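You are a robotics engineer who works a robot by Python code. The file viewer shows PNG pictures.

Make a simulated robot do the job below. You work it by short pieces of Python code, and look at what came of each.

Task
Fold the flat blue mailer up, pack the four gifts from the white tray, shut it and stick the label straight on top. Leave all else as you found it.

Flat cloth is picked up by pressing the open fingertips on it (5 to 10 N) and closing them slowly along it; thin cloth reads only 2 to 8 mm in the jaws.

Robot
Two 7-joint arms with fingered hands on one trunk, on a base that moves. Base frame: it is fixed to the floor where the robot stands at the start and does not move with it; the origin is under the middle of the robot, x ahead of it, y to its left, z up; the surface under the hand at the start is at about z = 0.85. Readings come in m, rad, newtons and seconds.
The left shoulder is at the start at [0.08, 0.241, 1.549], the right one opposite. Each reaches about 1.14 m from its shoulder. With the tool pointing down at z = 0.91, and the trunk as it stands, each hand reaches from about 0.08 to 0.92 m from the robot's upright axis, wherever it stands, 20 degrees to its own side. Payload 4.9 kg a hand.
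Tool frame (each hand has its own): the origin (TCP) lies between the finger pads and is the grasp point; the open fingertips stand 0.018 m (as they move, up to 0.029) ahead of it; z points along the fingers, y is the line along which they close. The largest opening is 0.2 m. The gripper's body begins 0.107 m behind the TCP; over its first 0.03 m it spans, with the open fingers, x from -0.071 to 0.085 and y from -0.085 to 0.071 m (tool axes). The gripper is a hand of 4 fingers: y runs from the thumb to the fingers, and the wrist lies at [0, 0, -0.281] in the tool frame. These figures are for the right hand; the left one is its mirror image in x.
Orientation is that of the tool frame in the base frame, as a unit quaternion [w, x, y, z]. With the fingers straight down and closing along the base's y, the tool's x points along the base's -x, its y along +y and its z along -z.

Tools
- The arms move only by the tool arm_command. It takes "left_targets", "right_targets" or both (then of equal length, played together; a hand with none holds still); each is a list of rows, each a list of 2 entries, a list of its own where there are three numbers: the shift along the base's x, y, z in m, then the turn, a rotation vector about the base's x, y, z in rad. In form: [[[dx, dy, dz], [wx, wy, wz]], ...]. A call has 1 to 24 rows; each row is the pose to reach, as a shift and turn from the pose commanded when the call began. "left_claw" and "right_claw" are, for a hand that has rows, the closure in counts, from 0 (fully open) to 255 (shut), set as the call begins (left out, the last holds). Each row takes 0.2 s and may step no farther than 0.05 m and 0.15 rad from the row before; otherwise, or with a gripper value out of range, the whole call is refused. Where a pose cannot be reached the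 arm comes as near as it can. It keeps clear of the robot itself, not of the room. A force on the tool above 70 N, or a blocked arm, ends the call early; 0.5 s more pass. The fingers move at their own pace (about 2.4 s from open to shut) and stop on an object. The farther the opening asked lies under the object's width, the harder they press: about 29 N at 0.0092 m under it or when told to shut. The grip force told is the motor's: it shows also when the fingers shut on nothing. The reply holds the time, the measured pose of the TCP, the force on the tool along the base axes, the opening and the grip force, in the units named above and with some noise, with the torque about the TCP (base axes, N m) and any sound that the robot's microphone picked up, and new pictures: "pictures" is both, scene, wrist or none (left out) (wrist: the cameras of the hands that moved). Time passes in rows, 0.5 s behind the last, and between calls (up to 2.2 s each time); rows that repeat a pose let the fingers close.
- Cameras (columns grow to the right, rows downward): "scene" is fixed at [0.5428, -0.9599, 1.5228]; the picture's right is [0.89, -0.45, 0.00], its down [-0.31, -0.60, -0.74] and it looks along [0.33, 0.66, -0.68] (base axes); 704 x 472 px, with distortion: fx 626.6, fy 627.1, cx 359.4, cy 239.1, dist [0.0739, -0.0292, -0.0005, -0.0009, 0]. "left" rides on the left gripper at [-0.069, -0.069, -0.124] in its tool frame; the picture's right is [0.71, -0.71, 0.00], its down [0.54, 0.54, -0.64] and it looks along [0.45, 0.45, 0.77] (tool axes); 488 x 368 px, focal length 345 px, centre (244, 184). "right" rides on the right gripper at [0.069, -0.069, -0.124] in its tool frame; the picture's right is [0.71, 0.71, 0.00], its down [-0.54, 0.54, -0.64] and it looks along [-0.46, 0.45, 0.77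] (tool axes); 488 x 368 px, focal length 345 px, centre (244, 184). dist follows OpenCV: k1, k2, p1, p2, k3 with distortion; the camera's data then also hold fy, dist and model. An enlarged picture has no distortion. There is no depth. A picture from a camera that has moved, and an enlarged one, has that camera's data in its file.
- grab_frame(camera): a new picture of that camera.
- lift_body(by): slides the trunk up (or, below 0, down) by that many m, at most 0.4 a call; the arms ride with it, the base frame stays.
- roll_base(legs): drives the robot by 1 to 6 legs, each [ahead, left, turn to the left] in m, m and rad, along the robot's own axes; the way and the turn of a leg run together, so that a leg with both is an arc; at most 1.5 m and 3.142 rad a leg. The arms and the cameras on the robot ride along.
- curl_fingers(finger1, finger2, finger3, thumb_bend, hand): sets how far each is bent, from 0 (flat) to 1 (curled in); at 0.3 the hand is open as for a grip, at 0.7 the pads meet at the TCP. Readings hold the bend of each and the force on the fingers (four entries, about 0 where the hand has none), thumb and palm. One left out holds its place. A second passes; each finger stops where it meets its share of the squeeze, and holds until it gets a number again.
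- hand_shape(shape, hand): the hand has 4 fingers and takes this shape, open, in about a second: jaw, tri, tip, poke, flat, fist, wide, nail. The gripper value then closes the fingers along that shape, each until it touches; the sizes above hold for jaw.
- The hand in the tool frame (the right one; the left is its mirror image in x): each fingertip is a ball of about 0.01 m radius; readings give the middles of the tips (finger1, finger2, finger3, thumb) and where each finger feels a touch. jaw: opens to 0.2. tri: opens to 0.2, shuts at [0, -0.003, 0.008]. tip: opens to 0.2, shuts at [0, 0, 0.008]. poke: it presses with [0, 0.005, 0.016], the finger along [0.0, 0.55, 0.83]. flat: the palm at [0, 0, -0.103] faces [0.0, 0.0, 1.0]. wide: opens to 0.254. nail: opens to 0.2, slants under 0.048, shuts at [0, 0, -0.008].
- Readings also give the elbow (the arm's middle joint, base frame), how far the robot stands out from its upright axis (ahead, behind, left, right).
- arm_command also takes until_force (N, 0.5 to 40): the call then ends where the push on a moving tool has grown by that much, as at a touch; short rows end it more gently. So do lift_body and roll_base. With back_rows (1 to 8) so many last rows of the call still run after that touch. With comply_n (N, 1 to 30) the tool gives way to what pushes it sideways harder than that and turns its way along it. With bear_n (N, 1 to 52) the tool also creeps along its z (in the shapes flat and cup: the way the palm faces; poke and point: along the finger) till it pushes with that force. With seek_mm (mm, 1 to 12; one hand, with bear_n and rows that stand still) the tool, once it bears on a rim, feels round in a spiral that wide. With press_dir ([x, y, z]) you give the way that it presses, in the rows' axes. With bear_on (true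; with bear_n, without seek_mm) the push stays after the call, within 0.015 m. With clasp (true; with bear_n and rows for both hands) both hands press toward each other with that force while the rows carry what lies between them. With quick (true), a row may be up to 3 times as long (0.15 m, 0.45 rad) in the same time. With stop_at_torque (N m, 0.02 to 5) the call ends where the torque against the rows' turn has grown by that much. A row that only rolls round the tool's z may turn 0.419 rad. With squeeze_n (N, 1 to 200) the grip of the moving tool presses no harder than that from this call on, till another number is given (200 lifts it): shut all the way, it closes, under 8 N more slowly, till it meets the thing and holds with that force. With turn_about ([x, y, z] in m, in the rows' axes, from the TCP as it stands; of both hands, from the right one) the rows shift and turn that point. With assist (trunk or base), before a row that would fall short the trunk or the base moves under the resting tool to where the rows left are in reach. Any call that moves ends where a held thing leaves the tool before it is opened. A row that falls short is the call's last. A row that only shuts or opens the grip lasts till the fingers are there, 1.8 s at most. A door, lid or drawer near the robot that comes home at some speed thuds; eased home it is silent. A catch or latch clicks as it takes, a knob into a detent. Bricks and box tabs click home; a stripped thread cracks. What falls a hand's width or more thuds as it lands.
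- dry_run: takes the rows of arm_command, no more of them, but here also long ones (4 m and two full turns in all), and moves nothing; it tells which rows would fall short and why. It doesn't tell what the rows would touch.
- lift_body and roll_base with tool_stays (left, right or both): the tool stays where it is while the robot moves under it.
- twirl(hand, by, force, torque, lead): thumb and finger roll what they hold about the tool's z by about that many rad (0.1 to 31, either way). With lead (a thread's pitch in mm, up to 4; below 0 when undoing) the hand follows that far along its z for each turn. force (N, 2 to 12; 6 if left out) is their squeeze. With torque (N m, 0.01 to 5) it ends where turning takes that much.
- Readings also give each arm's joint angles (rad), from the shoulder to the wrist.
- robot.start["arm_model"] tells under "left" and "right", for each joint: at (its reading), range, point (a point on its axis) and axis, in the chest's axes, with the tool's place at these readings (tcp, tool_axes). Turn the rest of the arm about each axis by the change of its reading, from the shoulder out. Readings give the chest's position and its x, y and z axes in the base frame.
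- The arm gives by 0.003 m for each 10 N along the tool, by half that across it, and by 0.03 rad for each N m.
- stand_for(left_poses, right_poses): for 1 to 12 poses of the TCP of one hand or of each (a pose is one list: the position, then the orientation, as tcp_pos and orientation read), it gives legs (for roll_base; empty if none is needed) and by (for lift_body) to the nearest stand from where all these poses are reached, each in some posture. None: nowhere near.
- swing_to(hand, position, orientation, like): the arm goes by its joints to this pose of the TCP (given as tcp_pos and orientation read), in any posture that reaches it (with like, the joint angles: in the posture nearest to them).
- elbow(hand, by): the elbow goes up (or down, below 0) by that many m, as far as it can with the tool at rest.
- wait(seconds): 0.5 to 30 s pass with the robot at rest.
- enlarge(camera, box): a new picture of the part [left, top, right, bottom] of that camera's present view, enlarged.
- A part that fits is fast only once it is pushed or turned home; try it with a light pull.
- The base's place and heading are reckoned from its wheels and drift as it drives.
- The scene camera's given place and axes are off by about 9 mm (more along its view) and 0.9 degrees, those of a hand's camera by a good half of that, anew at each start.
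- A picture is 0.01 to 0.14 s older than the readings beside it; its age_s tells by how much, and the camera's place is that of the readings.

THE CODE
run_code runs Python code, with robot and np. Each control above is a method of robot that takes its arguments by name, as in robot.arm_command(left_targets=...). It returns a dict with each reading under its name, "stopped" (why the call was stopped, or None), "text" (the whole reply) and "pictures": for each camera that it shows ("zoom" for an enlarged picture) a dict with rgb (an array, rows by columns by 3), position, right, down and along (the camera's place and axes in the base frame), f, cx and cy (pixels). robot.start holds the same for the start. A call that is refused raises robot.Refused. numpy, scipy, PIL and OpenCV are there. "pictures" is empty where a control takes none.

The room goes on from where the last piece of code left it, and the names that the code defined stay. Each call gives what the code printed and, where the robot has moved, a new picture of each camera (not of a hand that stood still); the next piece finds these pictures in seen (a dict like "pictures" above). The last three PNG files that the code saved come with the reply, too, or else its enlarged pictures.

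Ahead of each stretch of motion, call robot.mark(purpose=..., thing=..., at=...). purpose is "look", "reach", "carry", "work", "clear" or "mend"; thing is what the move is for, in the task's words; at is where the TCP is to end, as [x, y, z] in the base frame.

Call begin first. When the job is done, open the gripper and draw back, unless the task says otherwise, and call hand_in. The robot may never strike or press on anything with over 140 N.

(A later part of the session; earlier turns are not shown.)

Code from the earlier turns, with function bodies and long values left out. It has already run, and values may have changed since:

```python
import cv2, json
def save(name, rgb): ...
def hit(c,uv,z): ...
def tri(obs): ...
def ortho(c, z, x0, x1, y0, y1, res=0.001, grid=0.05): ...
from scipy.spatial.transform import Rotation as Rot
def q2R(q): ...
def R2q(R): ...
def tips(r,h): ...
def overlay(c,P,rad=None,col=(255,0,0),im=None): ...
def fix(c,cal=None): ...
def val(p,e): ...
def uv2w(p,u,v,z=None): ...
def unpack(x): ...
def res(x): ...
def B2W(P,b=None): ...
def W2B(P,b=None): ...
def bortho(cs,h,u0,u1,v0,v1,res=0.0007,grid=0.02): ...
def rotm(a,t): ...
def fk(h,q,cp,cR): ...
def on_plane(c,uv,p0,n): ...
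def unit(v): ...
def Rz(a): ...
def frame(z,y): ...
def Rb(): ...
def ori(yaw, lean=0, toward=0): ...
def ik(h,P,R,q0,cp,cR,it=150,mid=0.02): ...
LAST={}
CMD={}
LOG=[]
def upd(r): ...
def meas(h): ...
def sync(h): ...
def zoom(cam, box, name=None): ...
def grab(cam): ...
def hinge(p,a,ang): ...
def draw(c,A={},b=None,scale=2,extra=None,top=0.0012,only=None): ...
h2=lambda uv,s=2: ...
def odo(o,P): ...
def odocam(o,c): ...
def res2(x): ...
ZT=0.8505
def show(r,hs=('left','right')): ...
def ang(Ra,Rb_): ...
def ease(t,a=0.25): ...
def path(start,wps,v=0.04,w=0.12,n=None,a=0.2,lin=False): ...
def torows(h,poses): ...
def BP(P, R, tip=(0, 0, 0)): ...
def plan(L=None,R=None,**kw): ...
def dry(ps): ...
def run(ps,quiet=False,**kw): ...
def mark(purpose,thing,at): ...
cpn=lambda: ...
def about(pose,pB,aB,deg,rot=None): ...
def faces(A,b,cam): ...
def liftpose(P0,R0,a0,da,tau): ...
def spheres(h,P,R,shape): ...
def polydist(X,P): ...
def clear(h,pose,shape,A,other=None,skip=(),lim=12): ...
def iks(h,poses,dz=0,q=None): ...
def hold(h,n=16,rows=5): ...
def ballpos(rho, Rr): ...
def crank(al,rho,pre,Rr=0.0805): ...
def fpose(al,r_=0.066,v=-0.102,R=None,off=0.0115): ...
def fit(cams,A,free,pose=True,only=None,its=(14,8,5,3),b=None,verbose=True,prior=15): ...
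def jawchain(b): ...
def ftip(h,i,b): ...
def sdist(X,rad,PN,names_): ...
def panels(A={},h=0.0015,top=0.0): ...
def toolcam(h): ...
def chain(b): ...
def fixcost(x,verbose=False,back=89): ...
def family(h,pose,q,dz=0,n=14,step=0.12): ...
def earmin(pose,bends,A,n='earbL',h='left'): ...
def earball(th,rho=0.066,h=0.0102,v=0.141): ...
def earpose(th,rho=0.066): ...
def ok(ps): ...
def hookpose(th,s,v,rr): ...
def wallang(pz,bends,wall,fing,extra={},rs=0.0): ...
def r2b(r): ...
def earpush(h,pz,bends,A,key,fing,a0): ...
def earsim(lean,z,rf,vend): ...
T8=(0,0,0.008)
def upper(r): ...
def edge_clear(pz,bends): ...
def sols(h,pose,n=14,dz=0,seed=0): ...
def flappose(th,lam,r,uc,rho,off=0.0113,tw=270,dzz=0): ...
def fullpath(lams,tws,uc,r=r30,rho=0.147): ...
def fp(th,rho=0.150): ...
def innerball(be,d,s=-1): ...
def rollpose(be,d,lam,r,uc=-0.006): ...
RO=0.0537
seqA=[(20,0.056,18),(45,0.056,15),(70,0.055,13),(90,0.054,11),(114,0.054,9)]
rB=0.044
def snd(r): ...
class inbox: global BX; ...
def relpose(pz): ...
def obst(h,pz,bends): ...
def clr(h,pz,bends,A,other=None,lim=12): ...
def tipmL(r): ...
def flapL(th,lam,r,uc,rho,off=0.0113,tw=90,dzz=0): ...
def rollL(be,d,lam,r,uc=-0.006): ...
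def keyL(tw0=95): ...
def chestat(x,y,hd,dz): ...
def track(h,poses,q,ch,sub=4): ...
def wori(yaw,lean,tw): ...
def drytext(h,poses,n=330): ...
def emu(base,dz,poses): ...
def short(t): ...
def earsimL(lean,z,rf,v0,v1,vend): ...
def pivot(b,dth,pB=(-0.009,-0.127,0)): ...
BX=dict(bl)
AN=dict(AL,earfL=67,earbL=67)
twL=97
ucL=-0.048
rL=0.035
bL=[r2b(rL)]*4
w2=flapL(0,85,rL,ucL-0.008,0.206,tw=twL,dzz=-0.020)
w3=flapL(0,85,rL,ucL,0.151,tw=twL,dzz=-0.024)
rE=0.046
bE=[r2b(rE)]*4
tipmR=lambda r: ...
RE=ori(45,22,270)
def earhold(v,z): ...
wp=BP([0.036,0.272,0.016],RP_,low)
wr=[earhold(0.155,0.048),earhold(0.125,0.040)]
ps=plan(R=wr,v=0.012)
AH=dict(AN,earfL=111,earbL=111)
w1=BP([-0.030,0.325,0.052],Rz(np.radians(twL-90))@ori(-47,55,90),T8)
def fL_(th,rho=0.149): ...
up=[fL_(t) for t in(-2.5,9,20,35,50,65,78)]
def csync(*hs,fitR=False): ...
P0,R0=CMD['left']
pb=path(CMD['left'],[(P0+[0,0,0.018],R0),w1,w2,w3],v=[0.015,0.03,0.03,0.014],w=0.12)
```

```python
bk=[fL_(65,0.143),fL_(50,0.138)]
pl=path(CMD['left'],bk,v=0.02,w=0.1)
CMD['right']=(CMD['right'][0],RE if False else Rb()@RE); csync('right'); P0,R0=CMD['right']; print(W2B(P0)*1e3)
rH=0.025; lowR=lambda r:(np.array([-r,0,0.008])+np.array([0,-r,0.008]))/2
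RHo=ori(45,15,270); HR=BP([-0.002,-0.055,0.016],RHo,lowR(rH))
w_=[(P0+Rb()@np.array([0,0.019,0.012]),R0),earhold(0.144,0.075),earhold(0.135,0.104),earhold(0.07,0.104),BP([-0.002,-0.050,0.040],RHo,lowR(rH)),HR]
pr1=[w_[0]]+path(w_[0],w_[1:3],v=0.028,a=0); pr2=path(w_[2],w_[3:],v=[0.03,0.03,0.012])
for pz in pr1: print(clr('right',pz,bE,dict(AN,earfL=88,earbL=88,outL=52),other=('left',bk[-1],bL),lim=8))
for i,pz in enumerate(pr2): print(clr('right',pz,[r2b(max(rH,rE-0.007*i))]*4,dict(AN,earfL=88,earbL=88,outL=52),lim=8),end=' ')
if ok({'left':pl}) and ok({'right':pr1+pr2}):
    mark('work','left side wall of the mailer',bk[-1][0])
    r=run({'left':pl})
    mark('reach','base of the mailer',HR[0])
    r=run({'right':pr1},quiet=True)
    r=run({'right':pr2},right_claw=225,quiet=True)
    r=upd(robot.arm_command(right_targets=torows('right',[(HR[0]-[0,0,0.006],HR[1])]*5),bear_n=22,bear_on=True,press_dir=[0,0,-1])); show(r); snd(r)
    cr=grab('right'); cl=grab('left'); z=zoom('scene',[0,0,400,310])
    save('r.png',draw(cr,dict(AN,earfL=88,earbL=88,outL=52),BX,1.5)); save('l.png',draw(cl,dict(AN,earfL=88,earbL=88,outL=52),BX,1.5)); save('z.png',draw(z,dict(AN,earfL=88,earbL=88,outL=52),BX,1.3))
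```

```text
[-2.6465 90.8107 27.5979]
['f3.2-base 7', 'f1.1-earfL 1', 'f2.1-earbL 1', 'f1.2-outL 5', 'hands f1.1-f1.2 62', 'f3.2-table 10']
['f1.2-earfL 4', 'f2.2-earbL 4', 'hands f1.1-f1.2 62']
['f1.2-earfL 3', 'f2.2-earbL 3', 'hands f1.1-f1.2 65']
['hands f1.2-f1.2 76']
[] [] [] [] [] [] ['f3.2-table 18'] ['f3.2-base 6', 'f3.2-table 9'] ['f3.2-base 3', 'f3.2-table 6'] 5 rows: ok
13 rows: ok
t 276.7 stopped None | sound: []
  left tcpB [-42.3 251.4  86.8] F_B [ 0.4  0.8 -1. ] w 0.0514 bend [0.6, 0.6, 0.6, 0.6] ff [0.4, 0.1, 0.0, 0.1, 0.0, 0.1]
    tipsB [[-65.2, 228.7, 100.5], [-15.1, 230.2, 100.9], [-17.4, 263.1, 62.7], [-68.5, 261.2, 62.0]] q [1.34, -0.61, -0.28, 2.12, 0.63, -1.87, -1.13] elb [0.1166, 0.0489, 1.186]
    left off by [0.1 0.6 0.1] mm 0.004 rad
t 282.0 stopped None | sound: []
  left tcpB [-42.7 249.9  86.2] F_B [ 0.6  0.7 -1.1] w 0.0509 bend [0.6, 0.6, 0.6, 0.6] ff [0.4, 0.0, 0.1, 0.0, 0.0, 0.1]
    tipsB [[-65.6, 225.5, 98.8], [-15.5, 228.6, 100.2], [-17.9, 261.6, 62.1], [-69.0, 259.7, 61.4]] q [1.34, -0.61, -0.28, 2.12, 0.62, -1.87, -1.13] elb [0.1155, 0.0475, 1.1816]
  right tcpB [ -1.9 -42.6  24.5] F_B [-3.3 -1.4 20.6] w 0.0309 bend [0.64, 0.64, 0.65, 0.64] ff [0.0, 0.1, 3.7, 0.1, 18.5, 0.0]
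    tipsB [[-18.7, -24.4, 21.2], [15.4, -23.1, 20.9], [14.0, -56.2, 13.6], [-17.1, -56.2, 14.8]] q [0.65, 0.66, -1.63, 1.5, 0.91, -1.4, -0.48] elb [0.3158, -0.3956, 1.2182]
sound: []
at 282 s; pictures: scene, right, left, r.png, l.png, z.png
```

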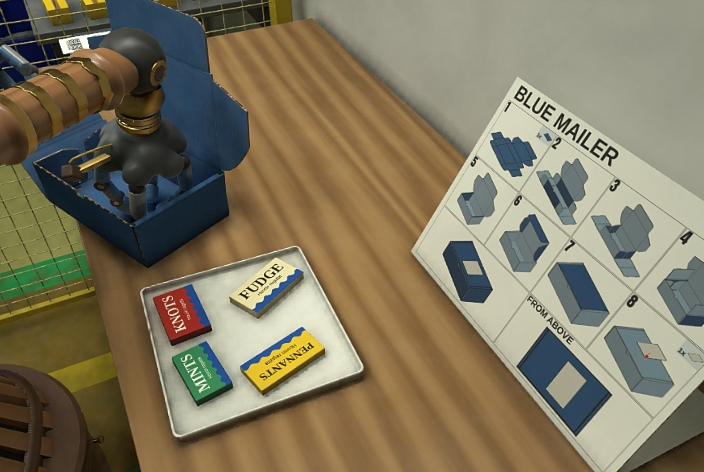

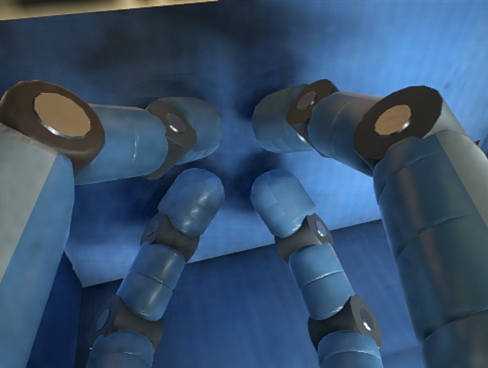

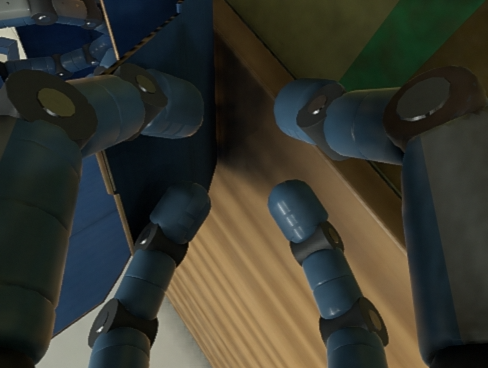

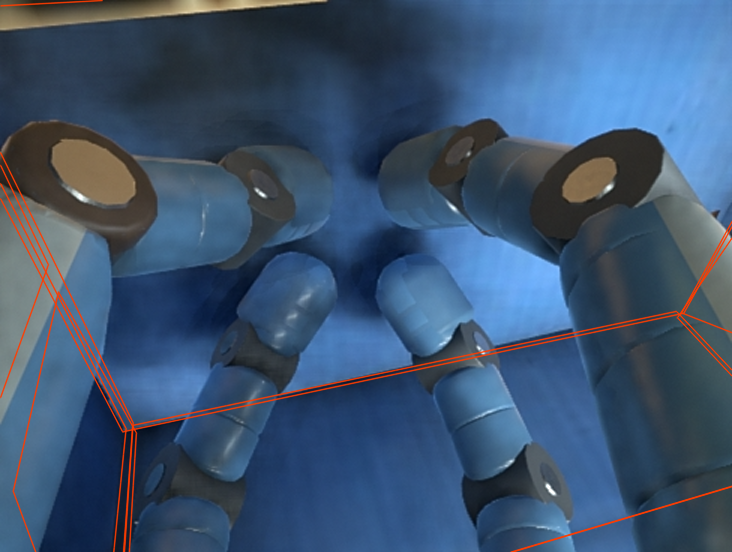

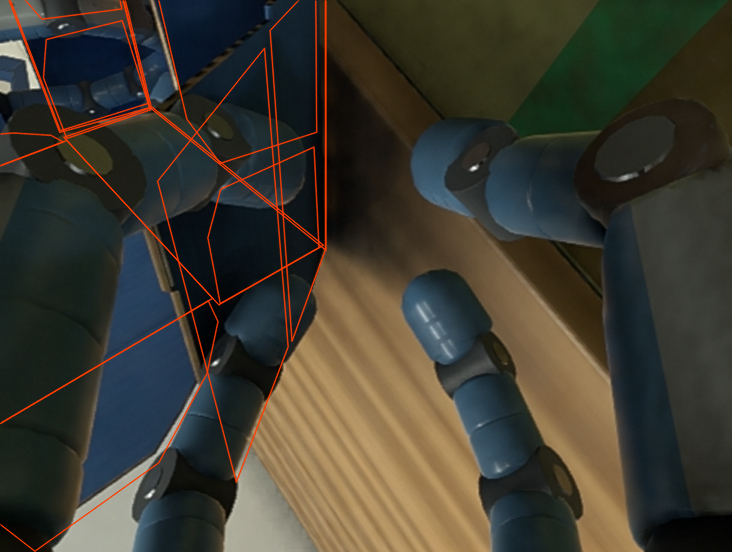

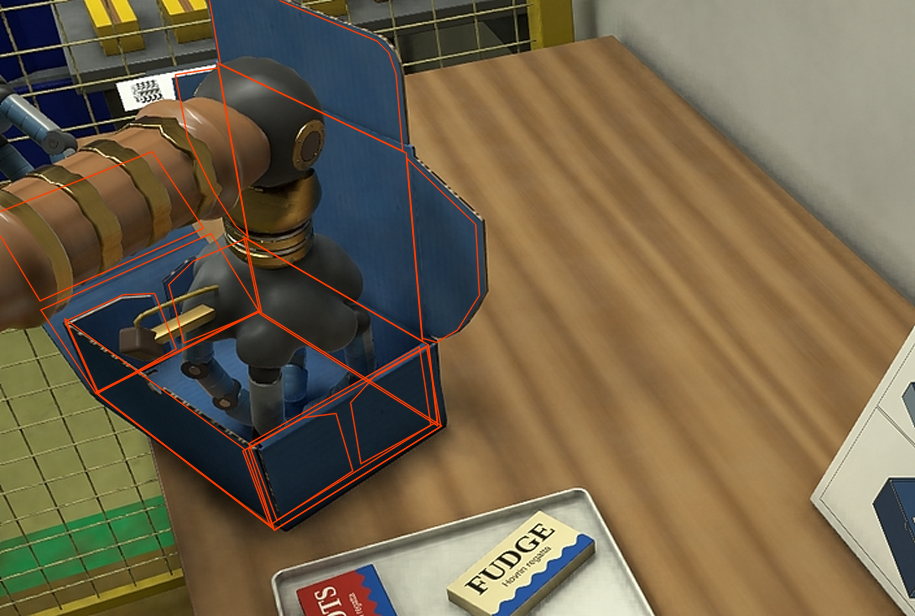

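```python
BX=dict(x0=0.602,y0=-0.0388,th=0.395)
AF=dict(AN,earfL=90,earbL=90)
wa=[flapL(63,40,0.040,-0.030,0.143,tw=93),flapL(78,29,0.048,-0.016,0.144),flapL(92,20,RO,-0.006,0.144)]
seq=[rollL(be,d,lam,RO,uc=-0.004) for be,d,lam in seqA]
for pz,be in zip(seq,(20,45,70,90,114)): print(be,clr('left',pz,[r2b(RO)]*4,dict(AF,outL=90,rollL=be),other=('right',meas('right'),[0.64]*4),lim=10))
p1=path(CMD['left'],wa,v=0.018,w=0.1); p2=path(wa[-1],seq,v=0.012,w=0.1)
pB=[rollL(130,0.054,7,0.049,uc=-0.003),rollL(146,0.054,5,rB,uc=-0.002)]; PCL=BP([-0.002,0.1275,0.028],ori(-45,1,90),T8)
print(short(drytext('left',p1+p2+pB+[PCL])))
if ok({'left':p1+p2}):
    mark('work','left side wall of the mailer',wa[-1][0])
    r=run({'left':p1},left_claw=166,pictures='wrist'); cl=r['pictures']['left']; print(r.get('left_touch'))
    save('l0.png',draw(cl,dict(AF,outL=92),BX,1.5))
    if max(r['left_finger forces'])<2.5:
        mark('work','left inner side wall of the mailer',seq[-1][0])
        r=run({'left':p2}); show(r,('right',)); snd(r)
        cl=grab('left'); save('l.png',draw(cl,dict(AF,outL=90,rollL=114),BX,1.5,only=['outL','inL','back','dustL','lid','front'])); zoom('scene',[0,60,260,280],'z.png')
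```

```text
20 ['f1.2-inL -1', 'hands f1.2-f1.0 122']
45 ['f1.2-inL -1', 'hands f1.2-f1.0 96']
70 ['f1.2-inL -1', 'hands f1.2-f1.0 73']
90 ['f4.2-earfL 8', 'f3.2-earbL 8', 'f4.2-outL 4', 'f1.2-inL -0', 'hands f1.2-f1.0 61']
114 ['f4.2-earfL 7', 'f3.2-earbL 7', 'f4.2-outL 3', 'f2.2-inL -0', 'hands f1.1-f1.0 53']
ok
20 rows: ok
t 284.1 stopped None | sound: []
  left tcpB [ -6.  176.1 139.7] F_B [ 0.1  0.2 -0.5] w 0.0877 bend [0.52, 0.52, 0.52, 0.53] ff [0.0, 0.7, 0.0, 0.0, 0.0, 0.1]
    tipsB [[-45.0, 137.0, 144.2], [32.3, 137.5, 144.1], [32.3, 209.3, 119.6], [-43.8, 209.8, 119.5]] q [1.17, -0.54, -0.78, 2.29, -0.02, -1.85, -0.68] elb [0.1091, 0.0702, 1.1749]
    left off by [-0.   0.4 -0.4] mm 0.005 rad
[None, [-0.0067, 0.0779, -0.0074], None, None]
t 287.0 stopped None | sound: []
  left tcpB [ -4.4 108.2  76.7] F_B [0.8 0.2 2.8] w 0.0877 bend [0.52, 0.52, 0.52, 0.53] ff [3.0, 0.0, 0.0, 0.0, 0.0, 0.0]
    tipsB [[-42.5, 69.3, 75.2], [33.6, 69.2, 74.1], [34.1, 144.2, 62.5], [-42.0, 145.2, 62.9]] q [1.17, -0.46, -1.02, 2.04, -0.24, -1.72, -0.45] elb [0.1268, 0.0894, 1.16]
    left off by [-0.4 -1.2 -0.2] mm 0.014 rad
t 287.0 stopped None | sound: []
  right tcpB [ -4.4 -40.7  27.1] F_B [ 0.1  1.5 22.5] w 0.0295 bend [0.64, 0.64, 0.64, 0.64] ff [0.0, 0.0, 9.5, 0.0, 13.4, 0.0]
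    tipsB [[-21.0, -22.3, 23.7], [13.1, -21.5, 23.6], [14.3, -55.3, 14.9], [-21.7, -55.0, 14.5]] q [0.65, 0.66, -1.63, 1.5, 0.91, -1.4, -0.48] elb [0.3189, -0.3963, 1.2172]
sound: []
at 287 s; pictures: scene, left, l0.png, l.png, z.png
```

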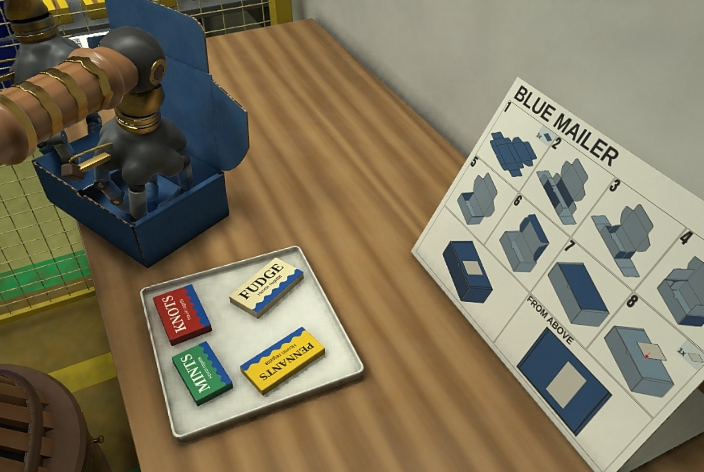

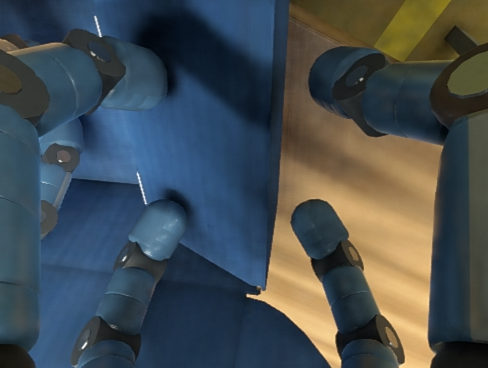

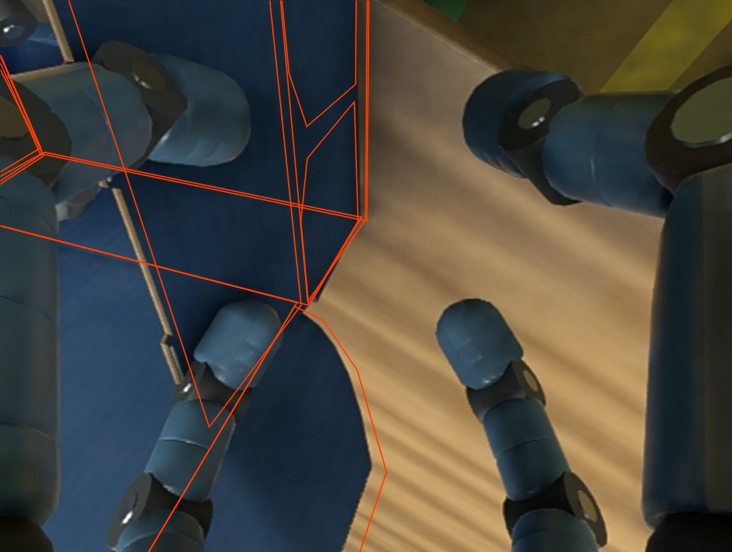

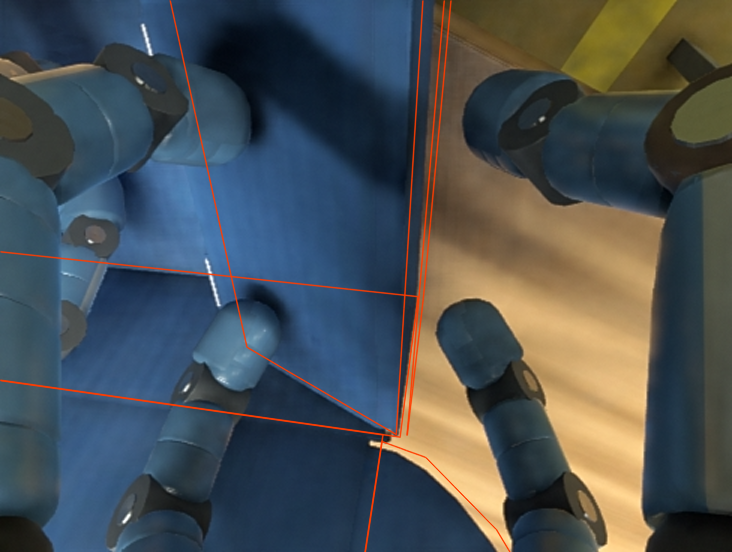

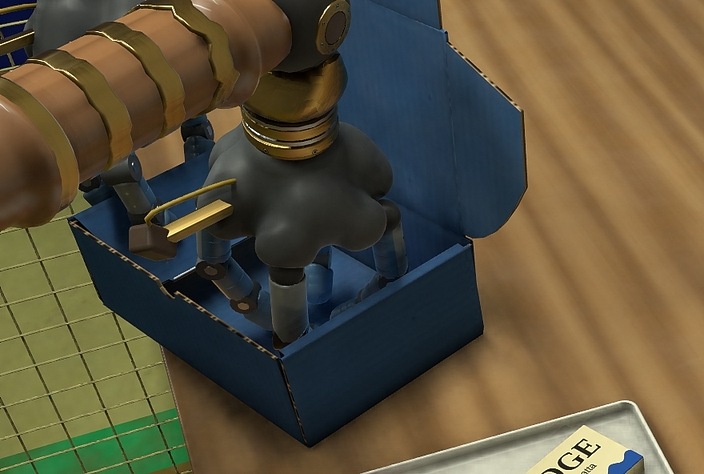

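```python
BX=dict(x0=0.602+0.0007,y0=-0.0388-0.0017,th=0.395)
pB=[rollL(130,0.054,7,0.049,uc=-0.002),rollL(146,0.054,5,rB,uc=-0.001)]; PCL=BP([-0.001,0.1270,0.029],ori(-45,1,90),T8)
p1=path(CMD['left'],pB,v=0.009); pc=path(pB[-1],[PCL],n=6)
if ok({'left':p1+pc}):
    r=run({'left':p1},left_claw=187,quiet=True)
    r=run({'left':pc+[PCL]*3},left_claw=255,squeeze_n=28); snd(r)
    tb=W2B(tips(r,'left'))[:,1]*1e3; gap=tb[2:].mean()-tb[:2].mean()-20; print('gap',gap)
    if gap>9:
        r=run({'left':[PCL]*4},left_claw=255); snd(r); tb=W2B(tips(r,'left'))[:,1]*1e3; gap=tb[2:].mean()-tb[:2].mean()-20; print('gap',gap)
    zoom('left',[120,0,360,200],'zl.png')
```

```text
10 rows: ok
t 290.6 stopped None | sound: []
  left tcpB [ -3.  120.6  38.4] F_B [  0.5 -13.2   3.7] w 0.0556 bend [0.63, 0.63, 0.7, 0.6] ff [8.3, 7.8, 1.5, 0.0, 0.0, 0.1]
    tipsB [[-22.0, 96.7, 35.7], [14.6, 98.0, 35.2], [10.5, 134.6, 37.6], [-20.4, 138.5, 37.7]] q [1.16, -0.42, -1.06, 1.93, -0.33, -1.7, -0.38] elb [0.1392, 0.1021, 1.154]
    left off by [-2.  -6.6  1.4] mm 0.023 rad
sound: []
gap 19.191043226522027
t 292.2 stopped None | sound: []
  left tcpB [ -0.8 125.1  37.1] F_B [ 2.2 -7.6  1.2] w 0.0418 bend [0.71, 0.71, 0.72, 0.63] ff [12.7, 13.0, 11.4, 0.0, 6.0, 0.1]
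    tipsB [[-9.1, 113.0, 37.3], [7.8, 112.5, 37.0], [6.4, 136.0, 37.7], [-11.4, 135.3, 38.2]] q [1.16, -0.41, -1.06, 1.92, -0.34, -1.7, -0.38] elb [0.1349, 0.1019, 1.1533]
    left off by [ 0.2 -2.1  0.1] mm 0.009 rad
sound: []
gap 2.877781155080555
at 292 s; pictures: scene, left, zl.png
```

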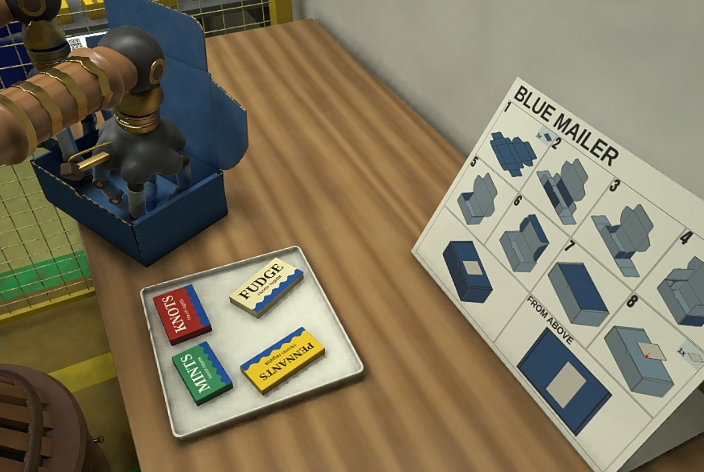

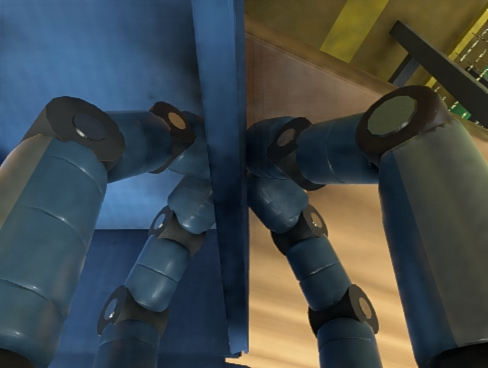

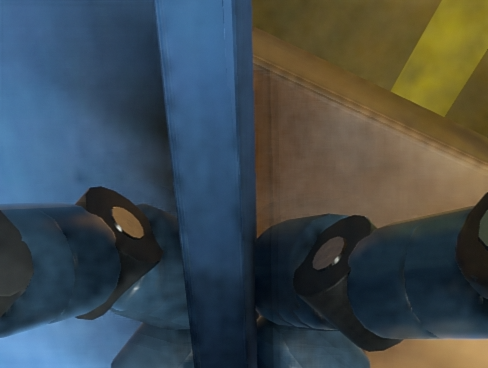

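```python
mark('work','tabs of the left side wall',PCL[0]-[0,0,0.005])
t=(PCL[0]+Rb()@np.array([0,-0.002,-0.004]),PCL[1])
r=upd(robot.arm_command(left_targets=torows('left',[t]*9),bear_n=23,press_dir=[0,0,-1])); snd(r); show(r)
csync('left'); zoom('left',[120,0,360,200],'zl.png')
```

```text
sound: []
t 294.4 stopped None | sound: []
  left tcpB [  1.3 125.1  34.5] F_B [ 0.4 -2.1 22.6] w 0.0424 bend [0.71, 0.71, 0.72, 0.63] ff [16.1, 16.6, 14.5, 0.0, 13.6, 0.1]
    tipsB [[-5.9, 112.7, 36.1], [9.2, 112.9, 35.7], [7.6, 136.6, 36.4], [-9.3, 135.3, 35.5]] q [1.16, -0.41, -1.06, 1.91, -0.33, -1.69, -0.38] elb [0.1358, 0.1045, 1.152]
  right tcpB [ -4.1 -37.3  27.2] F_B [ 1.4  4.3 22.5] w 0.0292 bend [0.64, 0.64, 0.64, 0.64] ff [0.0, 0.0, 9.6, 0.0, 12.4, 0.0]
    tipsB [[-20.6, -18.9, 23.8], [13.5, -18.0, 23.8], [13.7, -51.8, 13.5], [-21.2, -51.9, 15.3]] q [0.65, 0.66, -1.63, 1.5, 0.92, -1.4, -0.48] elb [0.3166, -0.3946, 1.2201]
at 294 s; pictures: scene, zl.png
```

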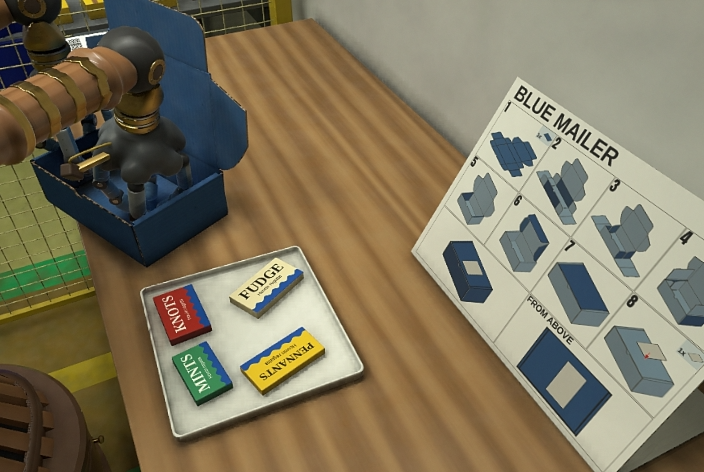

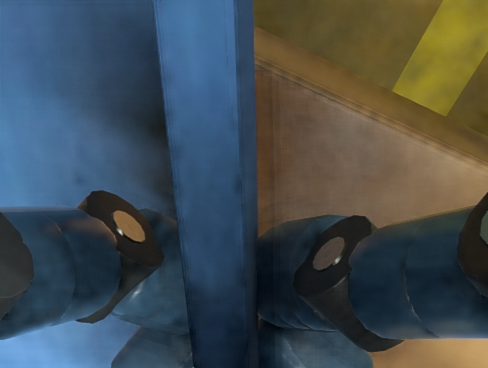

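```python
print([(x['t'],x.get('heard')) for x in LOG if 'heard' in x['text']])
cr=grab('right'); save('r.png',draw(cr,dict(AF,outL=90,rollL=180),BX,1.5,only=['outL','inL']))
zoom('scene',[20,120,140,210],'z.png'); zoom('right',[330,0,488,330],'zr.png')
```

```text
[(216.1, 'click, click')]
at 294 s; pictures: r.png, z.png, zr.png
```

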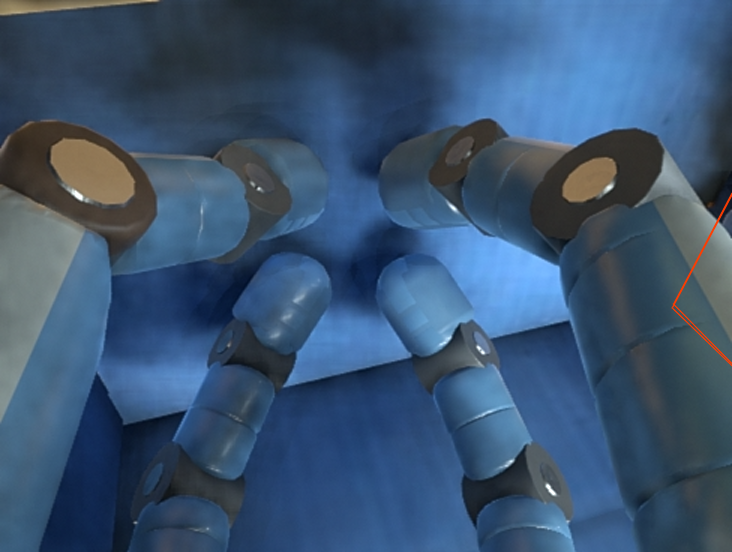

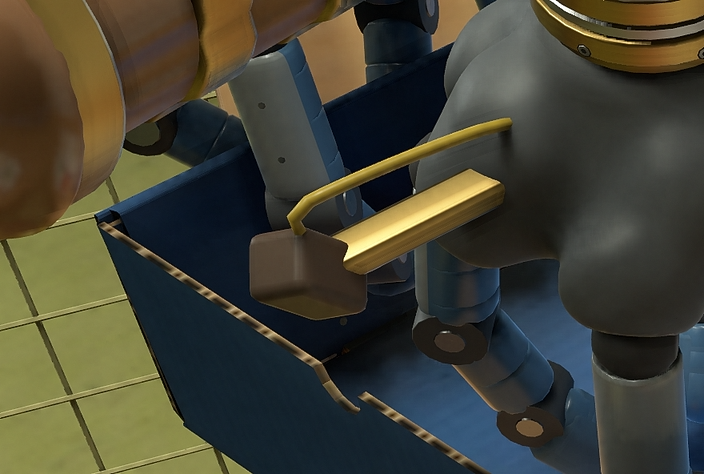

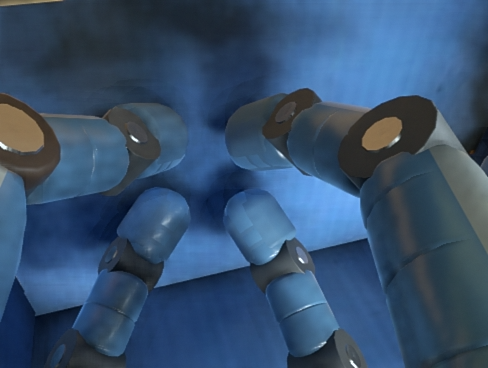

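```python
zz=zoom('scene',[55,160,105,198]); im=np.clip((zz['rgb']/255.0)**0.55*255,0,255).astype(np.uint8); save('z.png',im)
zz=zoom('scene',[25,135,75,173]); im=np.clip((zz['rgb']/255.0)**0.55*255,0,255).astype(np.uint8); save('z2.png',im)
cl=grab('left'); save('l.png',draw(cl,dict(AF,outL=90,rollL=180),BX,1.5,only=['outL','inL','back']))
```

```text
at 294 s; pictures: z.png, z2.png, l.png
```

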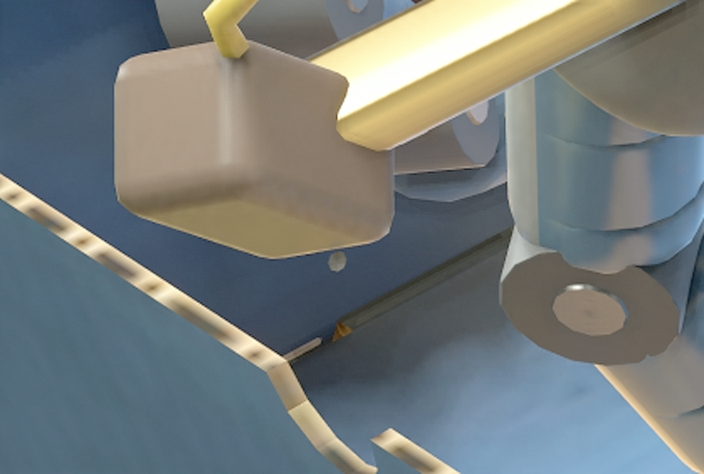

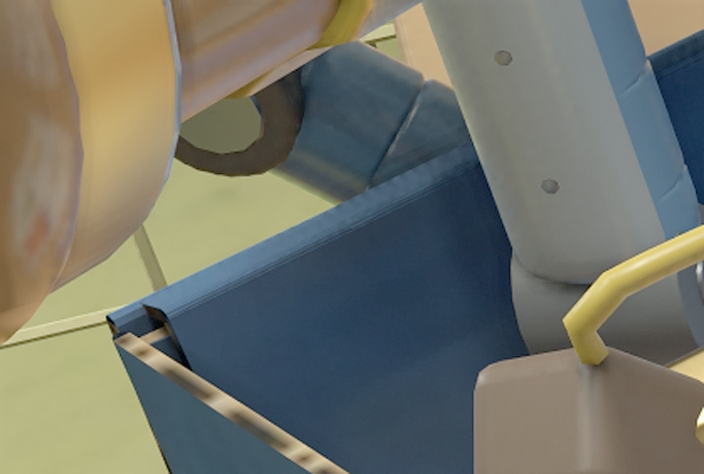

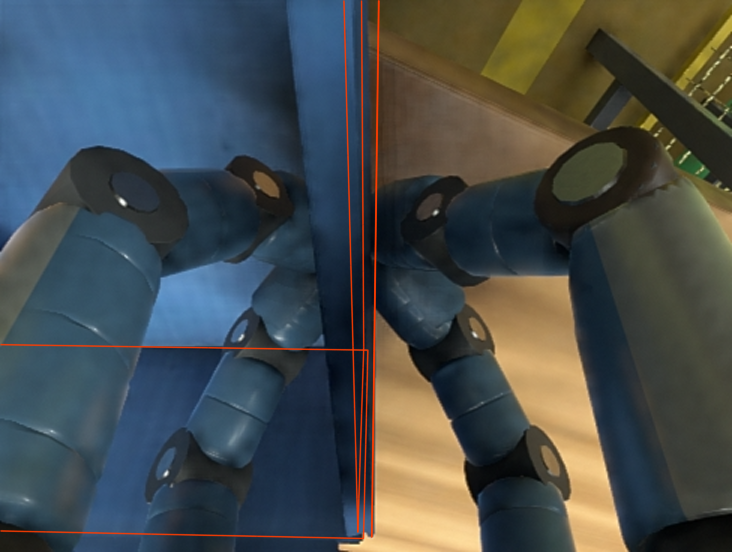

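```python
P0,R0=CMD['left']
r=upd(robot.arm_command(left_targets=torows('left',[(P0+Rb()@np.array([0,-0.001,-0.003]),R0)]*9),bear_n=34,press_dir=[0,0,-1])); snd(r); show(r,('left',))
csync('left')
zz=zoom('scene',[55,160,105,198]); im=np.clip((zz['rgb']/255.0)**0.55*255,0,255).astype(np.uint8); save('z.png',im)
```

```text
sound: ['heard: click, click']
t 296.4 stopped None | sound: ['heard: click, click']
  left tcpB [  1.4 124.2  30.3] F_B [-2.1 -0.3 34.3] w 0.0435 bend [0.72, 0.72, 0.73, 0.63] ff [21.6, 22.4, 18.5, 0.0, 19.7, 0.0]
    tipsB [[-6.5, 111.5, 32.3], [9.3, 112.5, 33.2], [6.2, 135.6, 33.1], [-9.4, 135.6, 31.7]] q [1.16, -0.4, -1.06, 1.9, -0.33, -1.68, -0.37] elb [0.1392, 0.1052, 1.1516]
at 296 s; pictures: scene, left, z.png
```

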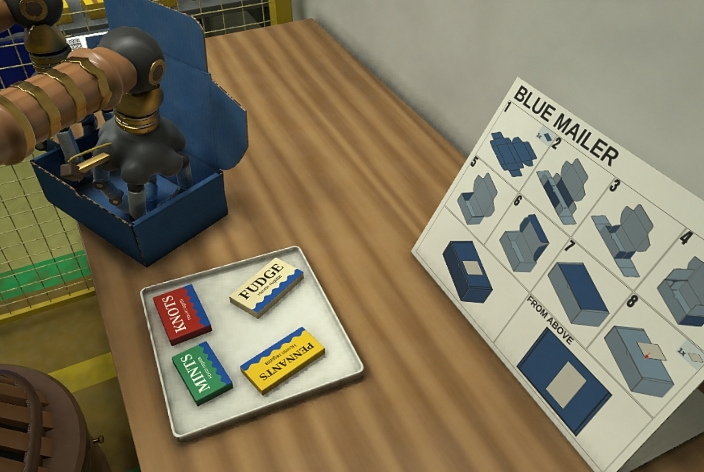

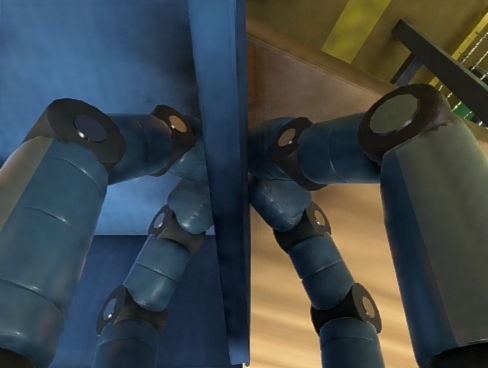

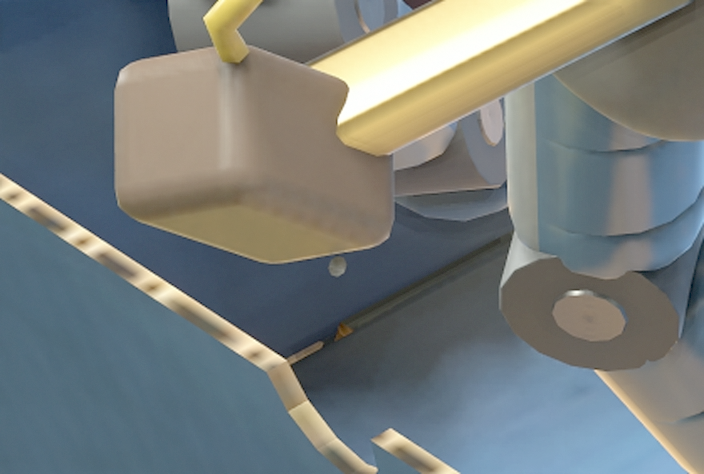

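```python
zt=zoom('scene',[125,235,375,450]); save('zt.png',cv2.resize(zt['rgb'],None,fx=1.6,fy=1.6,interpolation=cv2.INTER_CUBIC)); print(zt['rgb'].shape, zt['f'],zt['cx'],zt['cy'])
o=ortho(fix(zt),ZT+0.024,0.53,0.85,-0.56,-0.22,0.0004); save('o.png',o); print(o.shape)
```

```text
(474, 704, 3) 1391.2 592.1 8.9
(800, 851, 3)
at 296 s; pictures: zt.png, o.png
```

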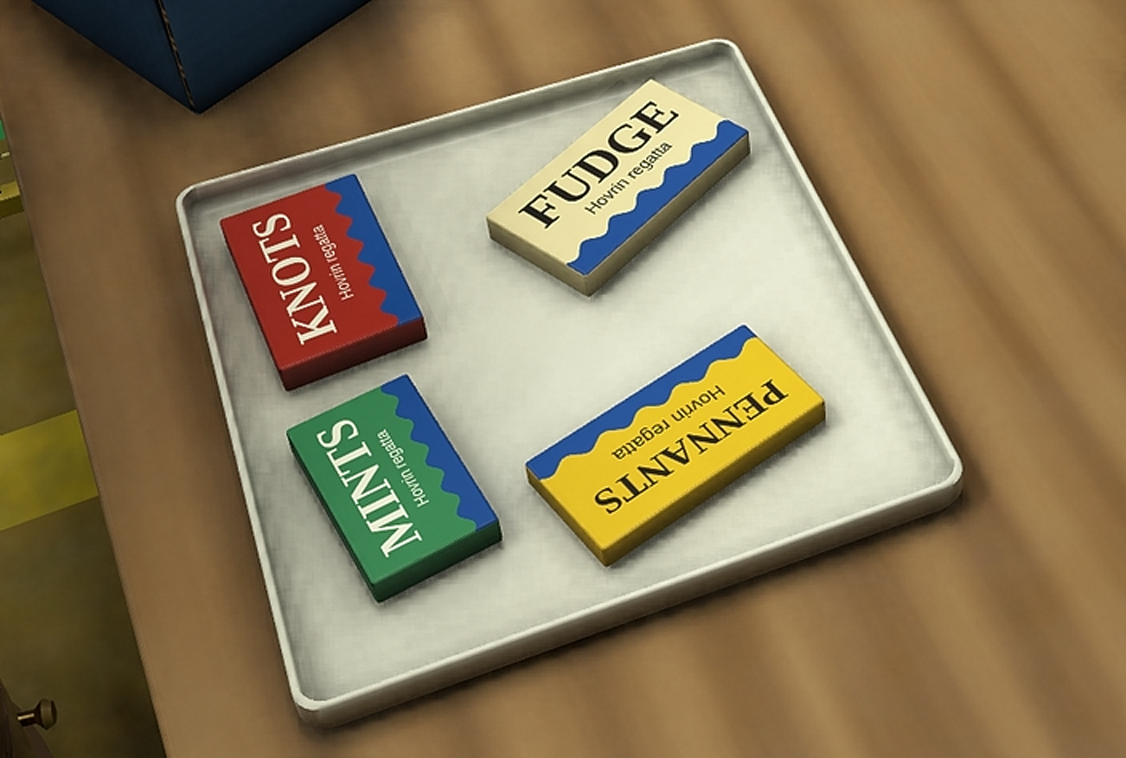

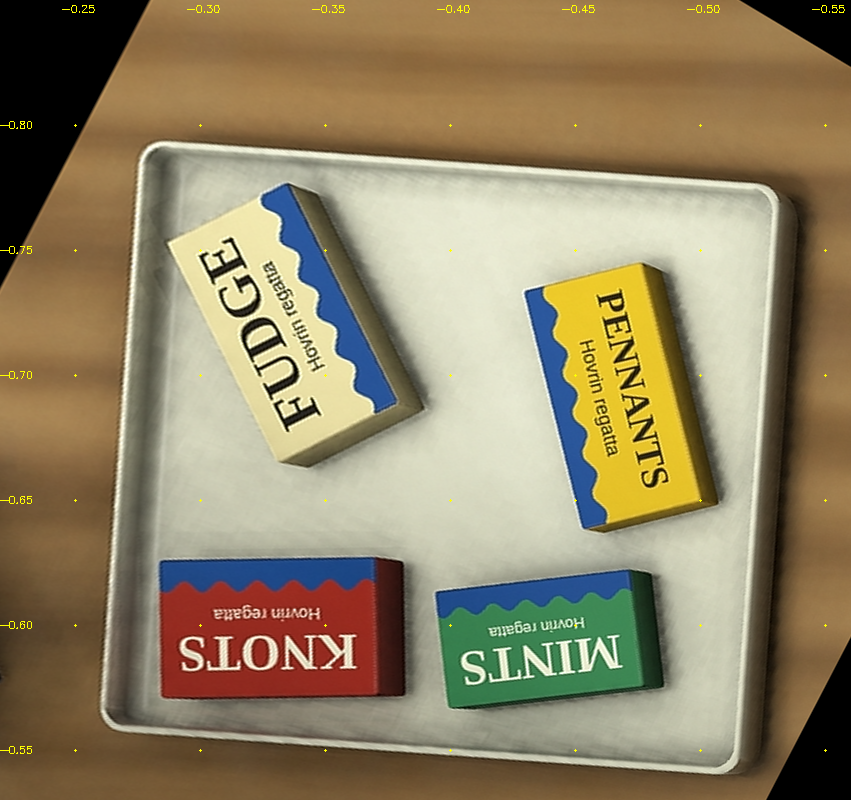

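```python
import inspect
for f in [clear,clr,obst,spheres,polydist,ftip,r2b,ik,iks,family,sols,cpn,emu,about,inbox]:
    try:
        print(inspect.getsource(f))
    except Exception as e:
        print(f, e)
cS=grab('scene'); cL=grab('left'); cR=grab('right')
save(cS['rgb'],'s.png') if False else None
from PIL import Image
Image.fromarray(cS['rgb']).resize((1408,944),Image.LANCZOS).save('s.png'); Image.fromarray(cL['rgb']).resize((976,736),Image.LANCZOS).save('l.png'); Image.fromarray(cR['rgb']).resize((976,736),Image.LANCZOS).save('r.png')
```

```text
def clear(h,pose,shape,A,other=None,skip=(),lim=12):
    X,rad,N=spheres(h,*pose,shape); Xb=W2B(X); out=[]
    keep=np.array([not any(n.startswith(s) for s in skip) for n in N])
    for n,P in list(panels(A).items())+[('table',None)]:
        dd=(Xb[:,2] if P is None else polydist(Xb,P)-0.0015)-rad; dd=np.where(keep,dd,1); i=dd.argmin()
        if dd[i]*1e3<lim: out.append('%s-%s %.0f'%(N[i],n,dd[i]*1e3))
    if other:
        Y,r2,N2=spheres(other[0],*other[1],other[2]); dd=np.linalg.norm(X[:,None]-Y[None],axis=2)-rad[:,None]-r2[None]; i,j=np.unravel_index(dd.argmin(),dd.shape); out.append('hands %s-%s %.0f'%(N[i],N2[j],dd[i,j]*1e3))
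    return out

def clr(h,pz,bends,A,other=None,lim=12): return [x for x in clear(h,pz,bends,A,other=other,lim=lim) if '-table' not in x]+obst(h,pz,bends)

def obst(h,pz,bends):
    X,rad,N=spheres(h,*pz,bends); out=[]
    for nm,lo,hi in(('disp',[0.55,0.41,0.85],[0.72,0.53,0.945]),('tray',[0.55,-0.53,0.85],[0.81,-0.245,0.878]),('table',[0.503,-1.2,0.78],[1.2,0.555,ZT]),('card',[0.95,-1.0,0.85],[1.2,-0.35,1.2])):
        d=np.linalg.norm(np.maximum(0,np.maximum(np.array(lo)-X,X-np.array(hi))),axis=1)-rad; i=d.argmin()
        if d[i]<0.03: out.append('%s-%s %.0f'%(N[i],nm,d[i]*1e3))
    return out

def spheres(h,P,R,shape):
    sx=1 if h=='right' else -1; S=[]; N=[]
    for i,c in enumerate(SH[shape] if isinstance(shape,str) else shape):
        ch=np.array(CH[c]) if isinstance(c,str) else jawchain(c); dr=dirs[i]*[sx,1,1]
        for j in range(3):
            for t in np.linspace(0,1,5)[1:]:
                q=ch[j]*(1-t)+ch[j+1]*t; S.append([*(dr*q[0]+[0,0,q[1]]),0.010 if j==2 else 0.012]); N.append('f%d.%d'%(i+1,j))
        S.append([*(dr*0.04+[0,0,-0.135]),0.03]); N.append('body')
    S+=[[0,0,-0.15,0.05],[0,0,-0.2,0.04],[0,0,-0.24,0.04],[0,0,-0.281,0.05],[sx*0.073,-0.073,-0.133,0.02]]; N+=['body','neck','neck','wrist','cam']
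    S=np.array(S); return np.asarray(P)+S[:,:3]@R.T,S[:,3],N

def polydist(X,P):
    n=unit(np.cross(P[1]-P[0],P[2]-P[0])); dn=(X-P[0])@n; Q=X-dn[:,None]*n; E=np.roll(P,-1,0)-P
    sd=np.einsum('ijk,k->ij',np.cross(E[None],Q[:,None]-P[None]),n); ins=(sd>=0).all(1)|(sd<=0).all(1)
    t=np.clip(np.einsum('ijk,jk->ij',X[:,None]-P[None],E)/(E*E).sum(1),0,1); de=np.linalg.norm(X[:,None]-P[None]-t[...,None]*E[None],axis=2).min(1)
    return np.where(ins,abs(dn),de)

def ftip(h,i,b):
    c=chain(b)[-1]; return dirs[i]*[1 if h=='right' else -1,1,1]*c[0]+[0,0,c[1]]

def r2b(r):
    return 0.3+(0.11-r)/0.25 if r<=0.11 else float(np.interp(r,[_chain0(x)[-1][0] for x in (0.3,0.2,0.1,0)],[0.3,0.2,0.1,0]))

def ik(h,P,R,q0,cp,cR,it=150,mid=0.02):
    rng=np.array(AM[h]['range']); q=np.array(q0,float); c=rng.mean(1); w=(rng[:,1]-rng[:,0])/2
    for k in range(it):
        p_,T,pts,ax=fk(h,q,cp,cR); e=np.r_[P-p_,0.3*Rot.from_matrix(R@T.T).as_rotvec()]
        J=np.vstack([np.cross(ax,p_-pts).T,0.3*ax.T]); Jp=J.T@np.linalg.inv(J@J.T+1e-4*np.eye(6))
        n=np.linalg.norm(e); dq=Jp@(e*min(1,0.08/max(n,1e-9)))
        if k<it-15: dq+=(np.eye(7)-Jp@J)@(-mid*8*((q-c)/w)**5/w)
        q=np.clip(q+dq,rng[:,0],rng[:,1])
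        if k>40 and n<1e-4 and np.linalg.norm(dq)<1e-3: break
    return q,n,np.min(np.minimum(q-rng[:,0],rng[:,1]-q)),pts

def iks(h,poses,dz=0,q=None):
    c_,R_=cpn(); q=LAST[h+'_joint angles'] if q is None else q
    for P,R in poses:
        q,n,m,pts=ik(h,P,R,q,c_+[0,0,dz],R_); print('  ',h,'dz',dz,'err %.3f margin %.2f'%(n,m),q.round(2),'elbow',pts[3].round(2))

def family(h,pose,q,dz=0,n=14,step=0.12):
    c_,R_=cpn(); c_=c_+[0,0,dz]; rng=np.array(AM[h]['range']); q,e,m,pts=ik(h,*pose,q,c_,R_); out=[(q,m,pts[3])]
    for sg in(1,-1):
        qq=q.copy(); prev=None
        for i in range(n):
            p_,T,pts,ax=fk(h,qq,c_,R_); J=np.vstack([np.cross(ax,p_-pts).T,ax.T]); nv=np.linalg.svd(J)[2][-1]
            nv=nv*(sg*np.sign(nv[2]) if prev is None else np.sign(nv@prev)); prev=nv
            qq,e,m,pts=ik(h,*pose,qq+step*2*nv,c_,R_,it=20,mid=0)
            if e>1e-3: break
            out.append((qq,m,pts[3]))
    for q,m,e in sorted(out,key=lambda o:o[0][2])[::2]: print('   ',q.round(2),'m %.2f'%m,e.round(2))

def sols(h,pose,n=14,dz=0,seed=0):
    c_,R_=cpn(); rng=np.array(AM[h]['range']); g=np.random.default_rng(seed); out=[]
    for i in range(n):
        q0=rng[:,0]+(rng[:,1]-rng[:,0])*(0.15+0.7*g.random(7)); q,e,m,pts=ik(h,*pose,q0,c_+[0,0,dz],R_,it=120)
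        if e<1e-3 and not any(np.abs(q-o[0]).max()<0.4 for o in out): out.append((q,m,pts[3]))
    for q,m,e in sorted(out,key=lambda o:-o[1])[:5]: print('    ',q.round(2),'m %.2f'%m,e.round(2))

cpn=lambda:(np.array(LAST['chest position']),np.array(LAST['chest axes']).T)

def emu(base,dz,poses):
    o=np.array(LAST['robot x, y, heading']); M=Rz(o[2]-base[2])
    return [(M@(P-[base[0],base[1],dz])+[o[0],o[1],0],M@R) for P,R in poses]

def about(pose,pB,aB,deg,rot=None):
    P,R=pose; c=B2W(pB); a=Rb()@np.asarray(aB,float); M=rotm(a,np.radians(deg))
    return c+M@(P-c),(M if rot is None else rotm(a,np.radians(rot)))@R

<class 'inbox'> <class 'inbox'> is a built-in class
at 296 s; pictures: s.png, l.png, r.png
```

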